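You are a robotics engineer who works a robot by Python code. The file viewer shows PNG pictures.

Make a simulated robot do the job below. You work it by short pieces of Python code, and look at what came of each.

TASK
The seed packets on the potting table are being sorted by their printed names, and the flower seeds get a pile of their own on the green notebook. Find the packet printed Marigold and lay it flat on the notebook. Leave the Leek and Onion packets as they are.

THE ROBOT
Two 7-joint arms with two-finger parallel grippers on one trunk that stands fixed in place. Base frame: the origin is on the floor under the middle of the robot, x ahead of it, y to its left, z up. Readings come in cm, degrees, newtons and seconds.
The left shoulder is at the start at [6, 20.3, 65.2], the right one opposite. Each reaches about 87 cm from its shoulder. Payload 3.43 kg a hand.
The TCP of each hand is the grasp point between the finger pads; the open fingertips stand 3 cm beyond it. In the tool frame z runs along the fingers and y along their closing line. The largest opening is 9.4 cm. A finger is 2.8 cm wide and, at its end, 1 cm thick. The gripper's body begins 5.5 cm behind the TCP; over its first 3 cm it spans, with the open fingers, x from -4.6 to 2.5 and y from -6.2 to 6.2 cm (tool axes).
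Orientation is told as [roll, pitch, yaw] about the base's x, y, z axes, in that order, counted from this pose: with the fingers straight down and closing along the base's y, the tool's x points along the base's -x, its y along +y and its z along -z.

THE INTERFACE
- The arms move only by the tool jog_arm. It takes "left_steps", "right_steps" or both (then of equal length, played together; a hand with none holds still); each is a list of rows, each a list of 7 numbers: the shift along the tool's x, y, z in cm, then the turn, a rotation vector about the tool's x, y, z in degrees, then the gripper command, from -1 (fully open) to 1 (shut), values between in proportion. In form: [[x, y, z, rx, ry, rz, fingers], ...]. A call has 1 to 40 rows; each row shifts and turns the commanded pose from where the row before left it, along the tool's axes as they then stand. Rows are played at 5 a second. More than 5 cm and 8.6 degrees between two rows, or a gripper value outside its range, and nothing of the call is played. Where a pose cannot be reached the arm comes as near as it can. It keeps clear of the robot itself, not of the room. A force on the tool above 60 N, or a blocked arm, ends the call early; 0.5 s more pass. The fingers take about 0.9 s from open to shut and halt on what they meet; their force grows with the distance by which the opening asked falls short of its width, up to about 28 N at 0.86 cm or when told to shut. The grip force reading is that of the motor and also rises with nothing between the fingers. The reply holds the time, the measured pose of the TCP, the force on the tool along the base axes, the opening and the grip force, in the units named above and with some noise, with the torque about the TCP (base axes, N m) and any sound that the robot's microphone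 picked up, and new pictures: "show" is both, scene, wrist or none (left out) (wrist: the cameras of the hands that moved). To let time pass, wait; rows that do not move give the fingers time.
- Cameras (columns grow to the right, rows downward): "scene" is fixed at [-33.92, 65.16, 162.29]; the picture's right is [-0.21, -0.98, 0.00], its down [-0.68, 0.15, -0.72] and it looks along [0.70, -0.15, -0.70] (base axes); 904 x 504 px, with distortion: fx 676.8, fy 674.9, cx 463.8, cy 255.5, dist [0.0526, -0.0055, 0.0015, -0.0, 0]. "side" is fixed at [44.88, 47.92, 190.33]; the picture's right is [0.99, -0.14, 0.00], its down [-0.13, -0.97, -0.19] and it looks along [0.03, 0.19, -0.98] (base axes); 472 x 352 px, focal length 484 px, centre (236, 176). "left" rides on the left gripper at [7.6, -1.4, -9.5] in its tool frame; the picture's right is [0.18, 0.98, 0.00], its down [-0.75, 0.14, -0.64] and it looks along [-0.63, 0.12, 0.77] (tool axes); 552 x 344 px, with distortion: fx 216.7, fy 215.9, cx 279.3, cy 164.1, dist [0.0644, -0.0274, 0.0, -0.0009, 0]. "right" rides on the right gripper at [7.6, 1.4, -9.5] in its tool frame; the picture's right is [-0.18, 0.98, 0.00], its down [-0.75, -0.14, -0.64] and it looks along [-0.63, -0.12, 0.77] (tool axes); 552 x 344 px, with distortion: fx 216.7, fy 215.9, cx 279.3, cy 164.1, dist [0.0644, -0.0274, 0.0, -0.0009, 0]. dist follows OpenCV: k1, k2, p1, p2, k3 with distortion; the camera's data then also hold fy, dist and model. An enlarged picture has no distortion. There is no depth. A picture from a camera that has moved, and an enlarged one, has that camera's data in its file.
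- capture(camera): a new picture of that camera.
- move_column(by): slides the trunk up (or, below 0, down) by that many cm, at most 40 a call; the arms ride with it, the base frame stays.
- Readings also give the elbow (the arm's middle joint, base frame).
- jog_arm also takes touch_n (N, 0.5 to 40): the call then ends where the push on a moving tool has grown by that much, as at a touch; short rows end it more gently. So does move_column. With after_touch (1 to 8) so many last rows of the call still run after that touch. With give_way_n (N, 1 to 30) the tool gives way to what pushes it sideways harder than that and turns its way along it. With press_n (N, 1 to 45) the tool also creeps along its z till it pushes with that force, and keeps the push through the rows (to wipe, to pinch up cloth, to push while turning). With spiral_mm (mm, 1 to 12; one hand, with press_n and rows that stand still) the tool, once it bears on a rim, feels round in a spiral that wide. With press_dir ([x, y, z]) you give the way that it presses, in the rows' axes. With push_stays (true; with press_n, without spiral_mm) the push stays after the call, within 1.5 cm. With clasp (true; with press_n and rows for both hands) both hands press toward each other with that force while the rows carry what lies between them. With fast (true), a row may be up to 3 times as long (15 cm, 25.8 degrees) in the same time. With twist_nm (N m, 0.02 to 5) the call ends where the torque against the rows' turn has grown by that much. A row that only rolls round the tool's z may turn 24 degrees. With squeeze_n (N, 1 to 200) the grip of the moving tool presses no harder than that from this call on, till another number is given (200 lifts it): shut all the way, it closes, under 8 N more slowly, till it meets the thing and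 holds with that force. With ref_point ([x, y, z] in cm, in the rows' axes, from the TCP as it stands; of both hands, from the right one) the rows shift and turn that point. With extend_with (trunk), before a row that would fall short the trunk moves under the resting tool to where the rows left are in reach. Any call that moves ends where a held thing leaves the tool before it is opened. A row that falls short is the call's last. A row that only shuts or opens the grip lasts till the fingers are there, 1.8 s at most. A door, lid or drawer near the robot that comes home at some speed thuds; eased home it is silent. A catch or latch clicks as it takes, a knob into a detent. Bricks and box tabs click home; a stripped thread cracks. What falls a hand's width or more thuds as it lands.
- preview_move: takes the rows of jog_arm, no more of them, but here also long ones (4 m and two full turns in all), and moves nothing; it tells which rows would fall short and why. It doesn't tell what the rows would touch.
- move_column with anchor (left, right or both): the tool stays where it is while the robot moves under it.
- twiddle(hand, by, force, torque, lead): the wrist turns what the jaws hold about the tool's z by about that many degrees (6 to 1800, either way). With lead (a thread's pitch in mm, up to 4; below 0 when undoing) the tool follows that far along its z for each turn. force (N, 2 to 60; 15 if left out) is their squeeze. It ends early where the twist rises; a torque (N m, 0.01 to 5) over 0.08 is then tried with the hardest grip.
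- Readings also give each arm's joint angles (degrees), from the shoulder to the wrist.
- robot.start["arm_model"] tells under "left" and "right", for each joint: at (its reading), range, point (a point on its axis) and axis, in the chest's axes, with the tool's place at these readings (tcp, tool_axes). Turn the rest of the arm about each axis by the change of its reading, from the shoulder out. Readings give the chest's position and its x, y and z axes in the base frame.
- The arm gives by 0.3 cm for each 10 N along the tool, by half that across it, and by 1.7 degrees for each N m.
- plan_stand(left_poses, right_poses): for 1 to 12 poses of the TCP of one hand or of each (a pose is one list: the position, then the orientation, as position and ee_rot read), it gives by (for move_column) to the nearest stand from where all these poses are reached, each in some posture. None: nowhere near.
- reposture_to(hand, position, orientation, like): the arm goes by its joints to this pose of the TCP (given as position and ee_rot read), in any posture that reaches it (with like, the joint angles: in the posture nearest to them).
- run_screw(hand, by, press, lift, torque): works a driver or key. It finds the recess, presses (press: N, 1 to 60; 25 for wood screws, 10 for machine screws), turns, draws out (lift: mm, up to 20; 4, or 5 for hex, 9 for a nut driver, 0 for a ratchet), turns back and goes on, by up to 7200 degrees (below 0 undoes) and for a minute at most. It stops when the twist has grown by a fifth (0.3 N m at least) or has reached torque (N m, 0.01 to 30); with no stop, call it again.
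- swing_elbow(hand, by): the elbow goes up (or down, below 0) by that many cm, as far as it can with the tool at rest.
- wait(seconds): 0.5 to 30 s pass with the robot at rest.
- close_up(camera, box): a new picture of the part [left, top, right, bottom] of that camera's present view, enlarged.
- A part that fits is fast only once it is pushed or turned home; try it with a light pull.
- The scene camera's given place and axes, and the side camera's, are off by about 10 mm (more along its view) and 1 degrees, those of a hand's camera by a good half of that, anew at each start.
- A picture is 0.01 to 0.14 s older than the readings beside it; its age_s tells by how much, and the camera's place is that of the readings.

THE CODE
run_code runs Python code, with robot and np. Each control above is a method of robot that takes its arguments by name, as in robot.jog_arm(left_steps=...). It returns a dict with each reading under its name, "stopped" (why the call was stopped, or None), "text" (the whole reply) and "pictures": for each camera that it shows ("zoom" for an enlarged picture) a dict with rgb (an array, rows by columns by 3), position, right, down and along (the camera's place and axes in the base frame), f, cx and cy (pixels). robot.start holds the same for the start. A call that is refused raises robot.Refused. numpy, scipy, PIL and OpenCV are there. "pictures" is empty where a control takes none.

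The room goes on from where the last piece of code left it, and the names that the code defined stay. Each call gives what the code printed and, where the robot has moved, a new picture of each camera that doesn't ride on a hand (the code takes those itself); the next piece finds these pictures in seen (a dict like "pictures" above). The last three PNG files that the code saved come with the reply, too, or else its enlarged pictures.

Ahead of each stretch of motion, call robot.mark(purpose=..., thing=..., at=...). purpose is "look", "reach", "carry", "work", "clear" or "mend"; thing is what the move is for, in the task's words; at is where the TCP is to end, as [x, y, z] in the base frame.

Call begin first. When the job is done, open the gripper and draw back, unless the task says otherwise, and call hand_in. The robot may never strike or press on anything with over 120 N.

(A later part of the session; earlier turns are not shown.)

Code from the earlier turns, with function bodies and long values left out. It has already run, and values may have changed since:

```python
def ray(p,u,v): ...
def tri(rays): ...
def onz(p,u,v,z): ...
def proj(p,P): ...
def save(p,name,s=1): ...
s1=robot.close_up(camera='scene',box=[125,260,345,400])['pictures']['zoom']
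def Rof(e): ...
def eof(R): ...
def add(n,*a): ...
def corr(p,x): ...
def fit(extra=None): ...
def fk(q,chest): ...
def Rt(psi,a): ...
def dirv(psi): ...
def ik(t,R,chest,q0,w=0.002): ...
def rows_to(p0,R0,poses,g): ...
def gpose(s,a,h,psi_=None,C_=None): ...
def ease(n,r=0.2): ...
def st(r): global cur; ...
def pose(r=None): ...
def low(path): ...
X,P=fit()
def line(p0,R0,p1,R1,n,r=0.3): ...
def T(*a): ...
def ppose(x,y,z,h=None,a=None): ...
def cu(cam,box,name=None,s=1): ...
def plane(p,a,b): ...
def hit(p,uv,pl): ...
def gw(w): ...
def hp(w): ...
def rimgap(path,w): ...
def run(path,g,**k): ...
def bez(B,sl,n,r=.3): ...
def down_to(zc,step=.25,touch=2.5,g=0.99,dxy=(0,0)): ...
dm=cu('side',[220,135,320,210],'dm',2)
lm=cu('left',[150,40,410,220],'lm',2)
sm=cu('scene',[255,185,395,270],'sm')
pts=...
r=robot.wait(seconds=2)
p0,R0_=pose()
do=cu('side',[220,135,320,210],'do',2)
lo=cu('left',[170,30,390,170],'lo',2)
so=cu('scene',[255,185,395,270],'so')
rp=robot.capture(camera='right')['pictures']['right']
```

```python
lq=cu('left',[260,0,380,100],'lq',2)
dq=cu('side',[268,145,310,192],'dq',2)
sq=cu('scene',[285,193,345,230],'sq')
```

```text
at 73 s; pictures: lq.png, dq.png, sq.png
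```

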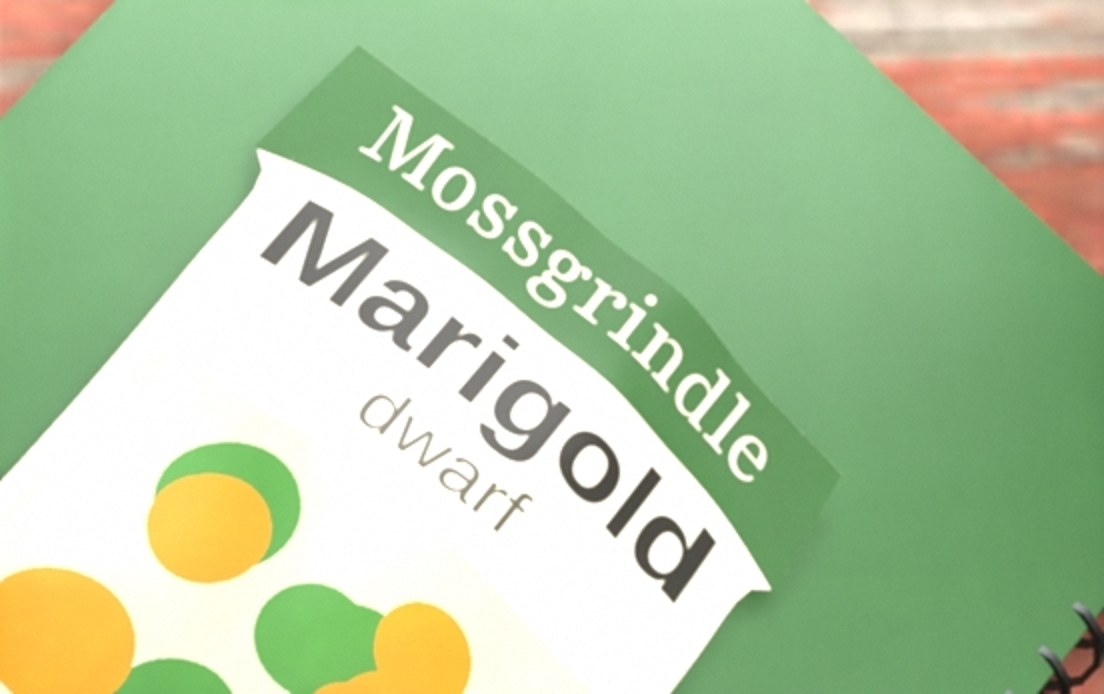

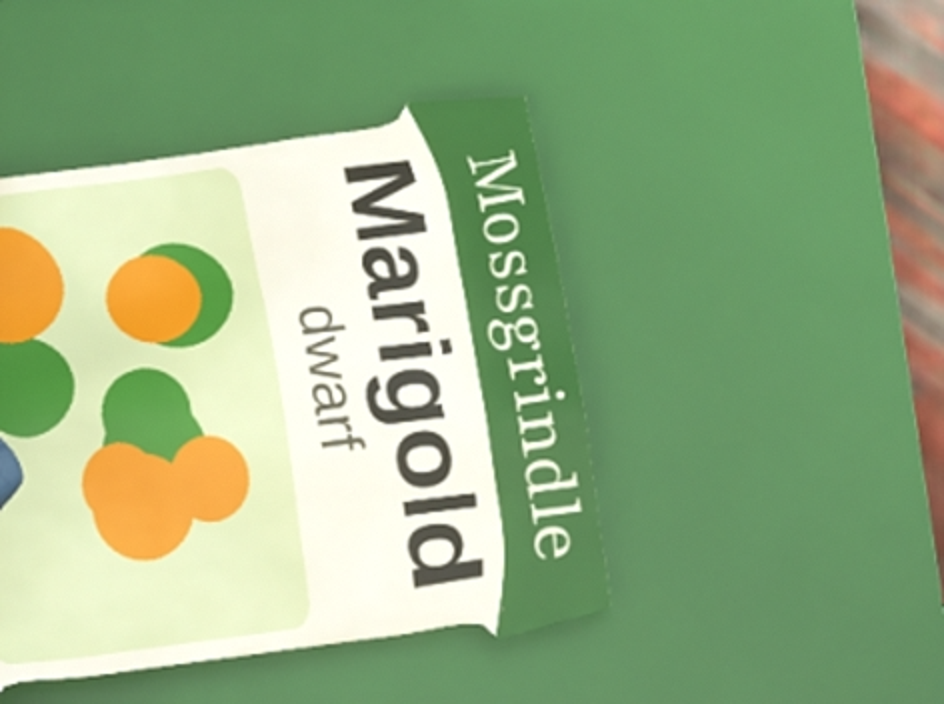

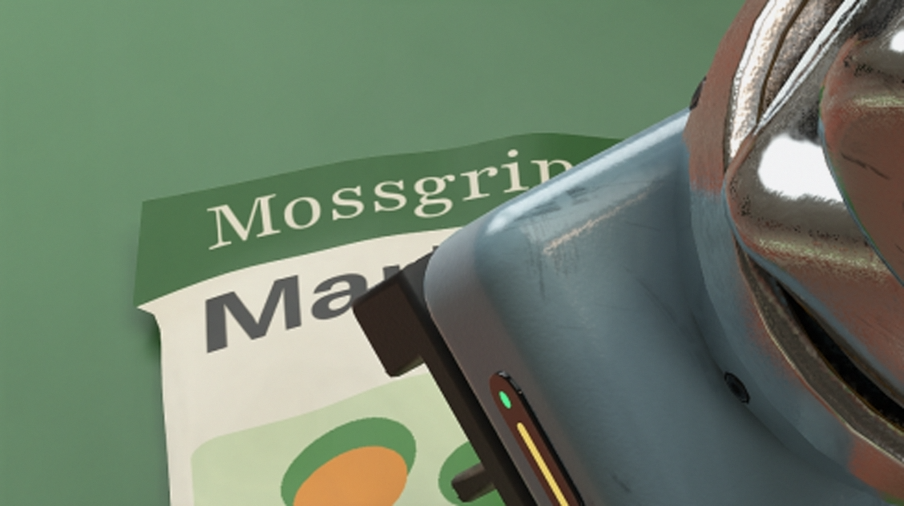

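```python
for n,a,b in (('TL',(358,46),(525,97)),('o Moss',(453,191),(504,229)),('i dot',(649,300),(553,401)),('e',(751,463),(553,541)),('TR',(841,473),(608,607)),
 ('a Mar',(390,300),(392,272)),('i dot2',(511,340),(442,346)),('o gold',(583,467),(427,458)),('d gold',(662,562),(446,557)),('d dwarf',(378,412),(318,323)),('f dwarf',(499,529),(324,447)),
 ('orange r',(421,655),(210,479)),('orange2',(209,528),(154,299))):
    print(n,T((lq,a[0]/2,a[1]/2),(dq,b[0]/2,b[1]/2)))
pl=plane(dq,(855/2,0),(943/2,600/2));print('cover far edge',[hit(lq,(u/2,v/2),pl) for u,v in ((806,0),(1102,276))])
print('cover corner',T((do,879/2,32/2),(so,171,45)))
```

```text
TL (array([62.89, 74.89, 79.59]), array([0., 0.]))
o Moss (array([62.2 , 72.84, 79.58]), array([0.01, 0.01]))
i dot (array([62.43, 69.96, 80.04]), array([0.03, 0.03]))
e (array([62.09, 67.77, 79.45]), array([0.09, 0.09]))
TR (array([62.79, 66.68, 79.44]), array([0.02, 0.02]))
a Mar (array([60.33, 72.45, 79.82]), array([0.08, 0.08]))
i dot2 (array([60.87, 71.05, 79.96]), array([0.01, 0.01]))
o gold (array([60.39, 69.39, 79.63]), array([0.01, 0.01]))
d gold (array([60.47, 67.87, 79.03]), array([0.06, 0.06]))
d dwarf (array([59.04, 71.75, 79.88]), array([0.02, 0.02]))
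f dwarf (array([58.78, 69.73, 80.03]), array([0.02, 0.02]))
orange r (array([56.98, 69.54, 79.8 ]), array([0.01, 0.01]))
orange2 (array([56.6 , 72.52, 79.66]), array([0.01, 0.01]))
cover far edge [array([68.23, 70.91, 79.01]), array([68.01, 65.33, 79.  ])]
cover corner (array([68.4 , 77.41, 79.18]), array([0., 0.]))
at 73 s; pictures: none, as the robot has not moved
```

```python
p0,R0_=pose()
te,Re=ppose(45,55,91,22,42)
robot.mark(purpose='clear',thing='Marigold packet',at=[float(v) for v in te])
run(line(p0,R0_,te,Re,10),[.9,.6,.2,-.2,-.6,-1,-1,-1,-1,-1])
dr=cu('side',[100,20,350,215],'dr',2)
sr=cu('scene',[255,185,395,270],'sr')
st1=cu('scene',[125,260,345,400])
save(np.vstack([s1['rgb'],st1['rgb']]),'cmp.png')
```

```text
stopped None {'clock': 75.6, 'left_position': [43.86, 54.45, 94.22], 'left_ee_rot': [-0.1, 47.8, -158.0], 'left_force': [0.3, 0.5, 0.4], 'left_wrist_torque': [0.0, 0.0, -0.03], 'left_width': 9.36, 'left_gripper_force': 0.0, 'left_joint angles': [21.0, -10.5, -6.5, 85.8, -10.2, 47.4, 168.1], 'left_elbow': [3.42, 31.72, 102.03], 'chest position': [0.06, -0.04, 69.41]}
corner [45.05 54.94 91.17]
at 76 s; pictures: scene, side, dr.png, sr.png, cmp.png
```

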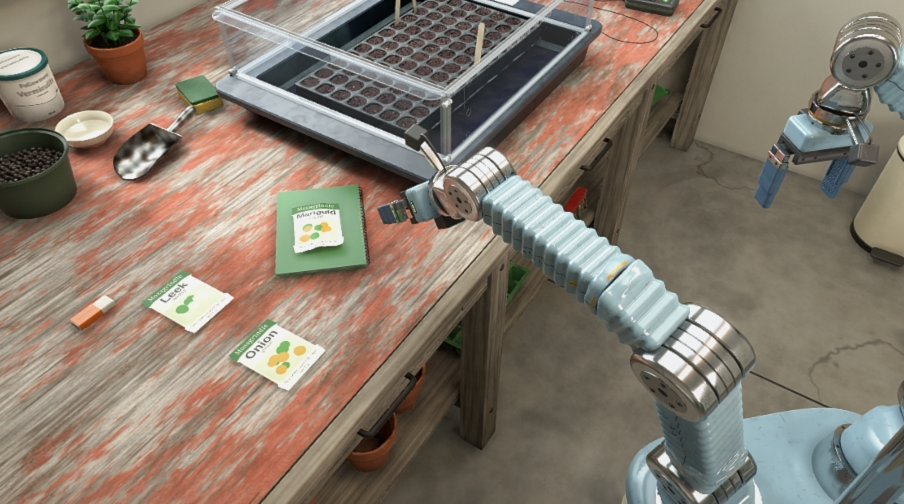

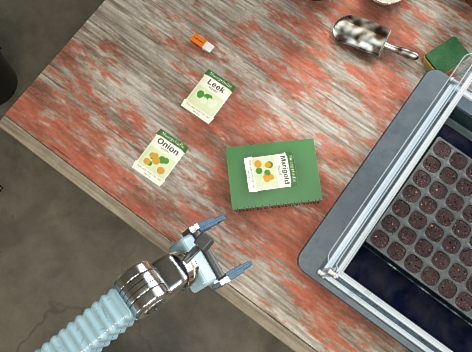

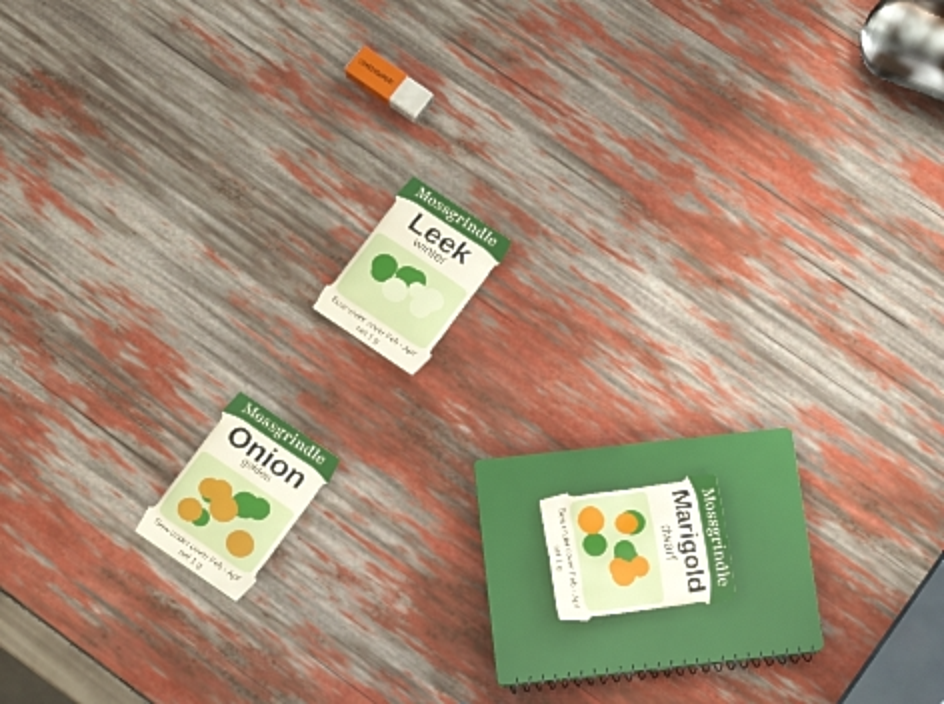

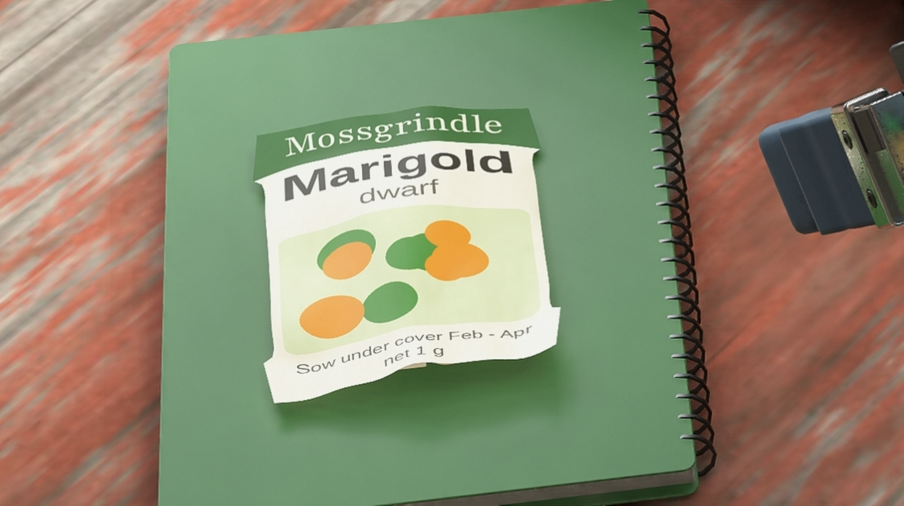

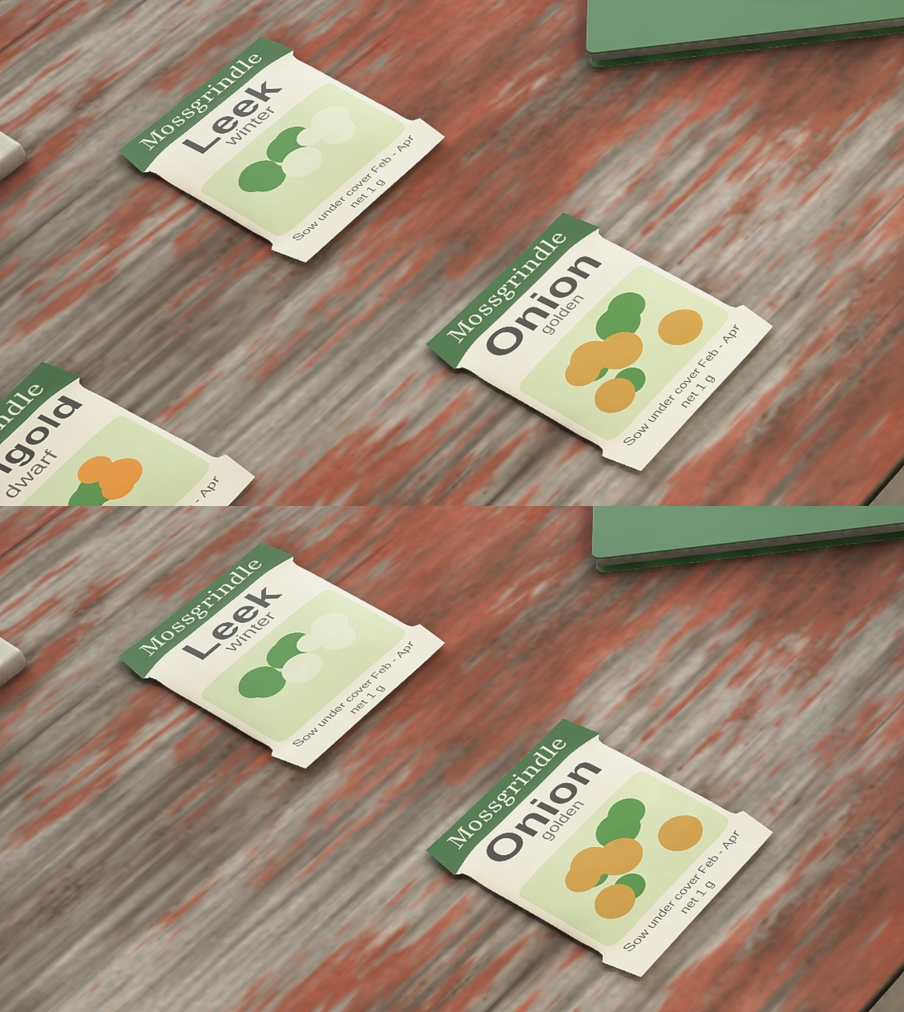

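Request:
hand_in()

```text
Handed in.
```

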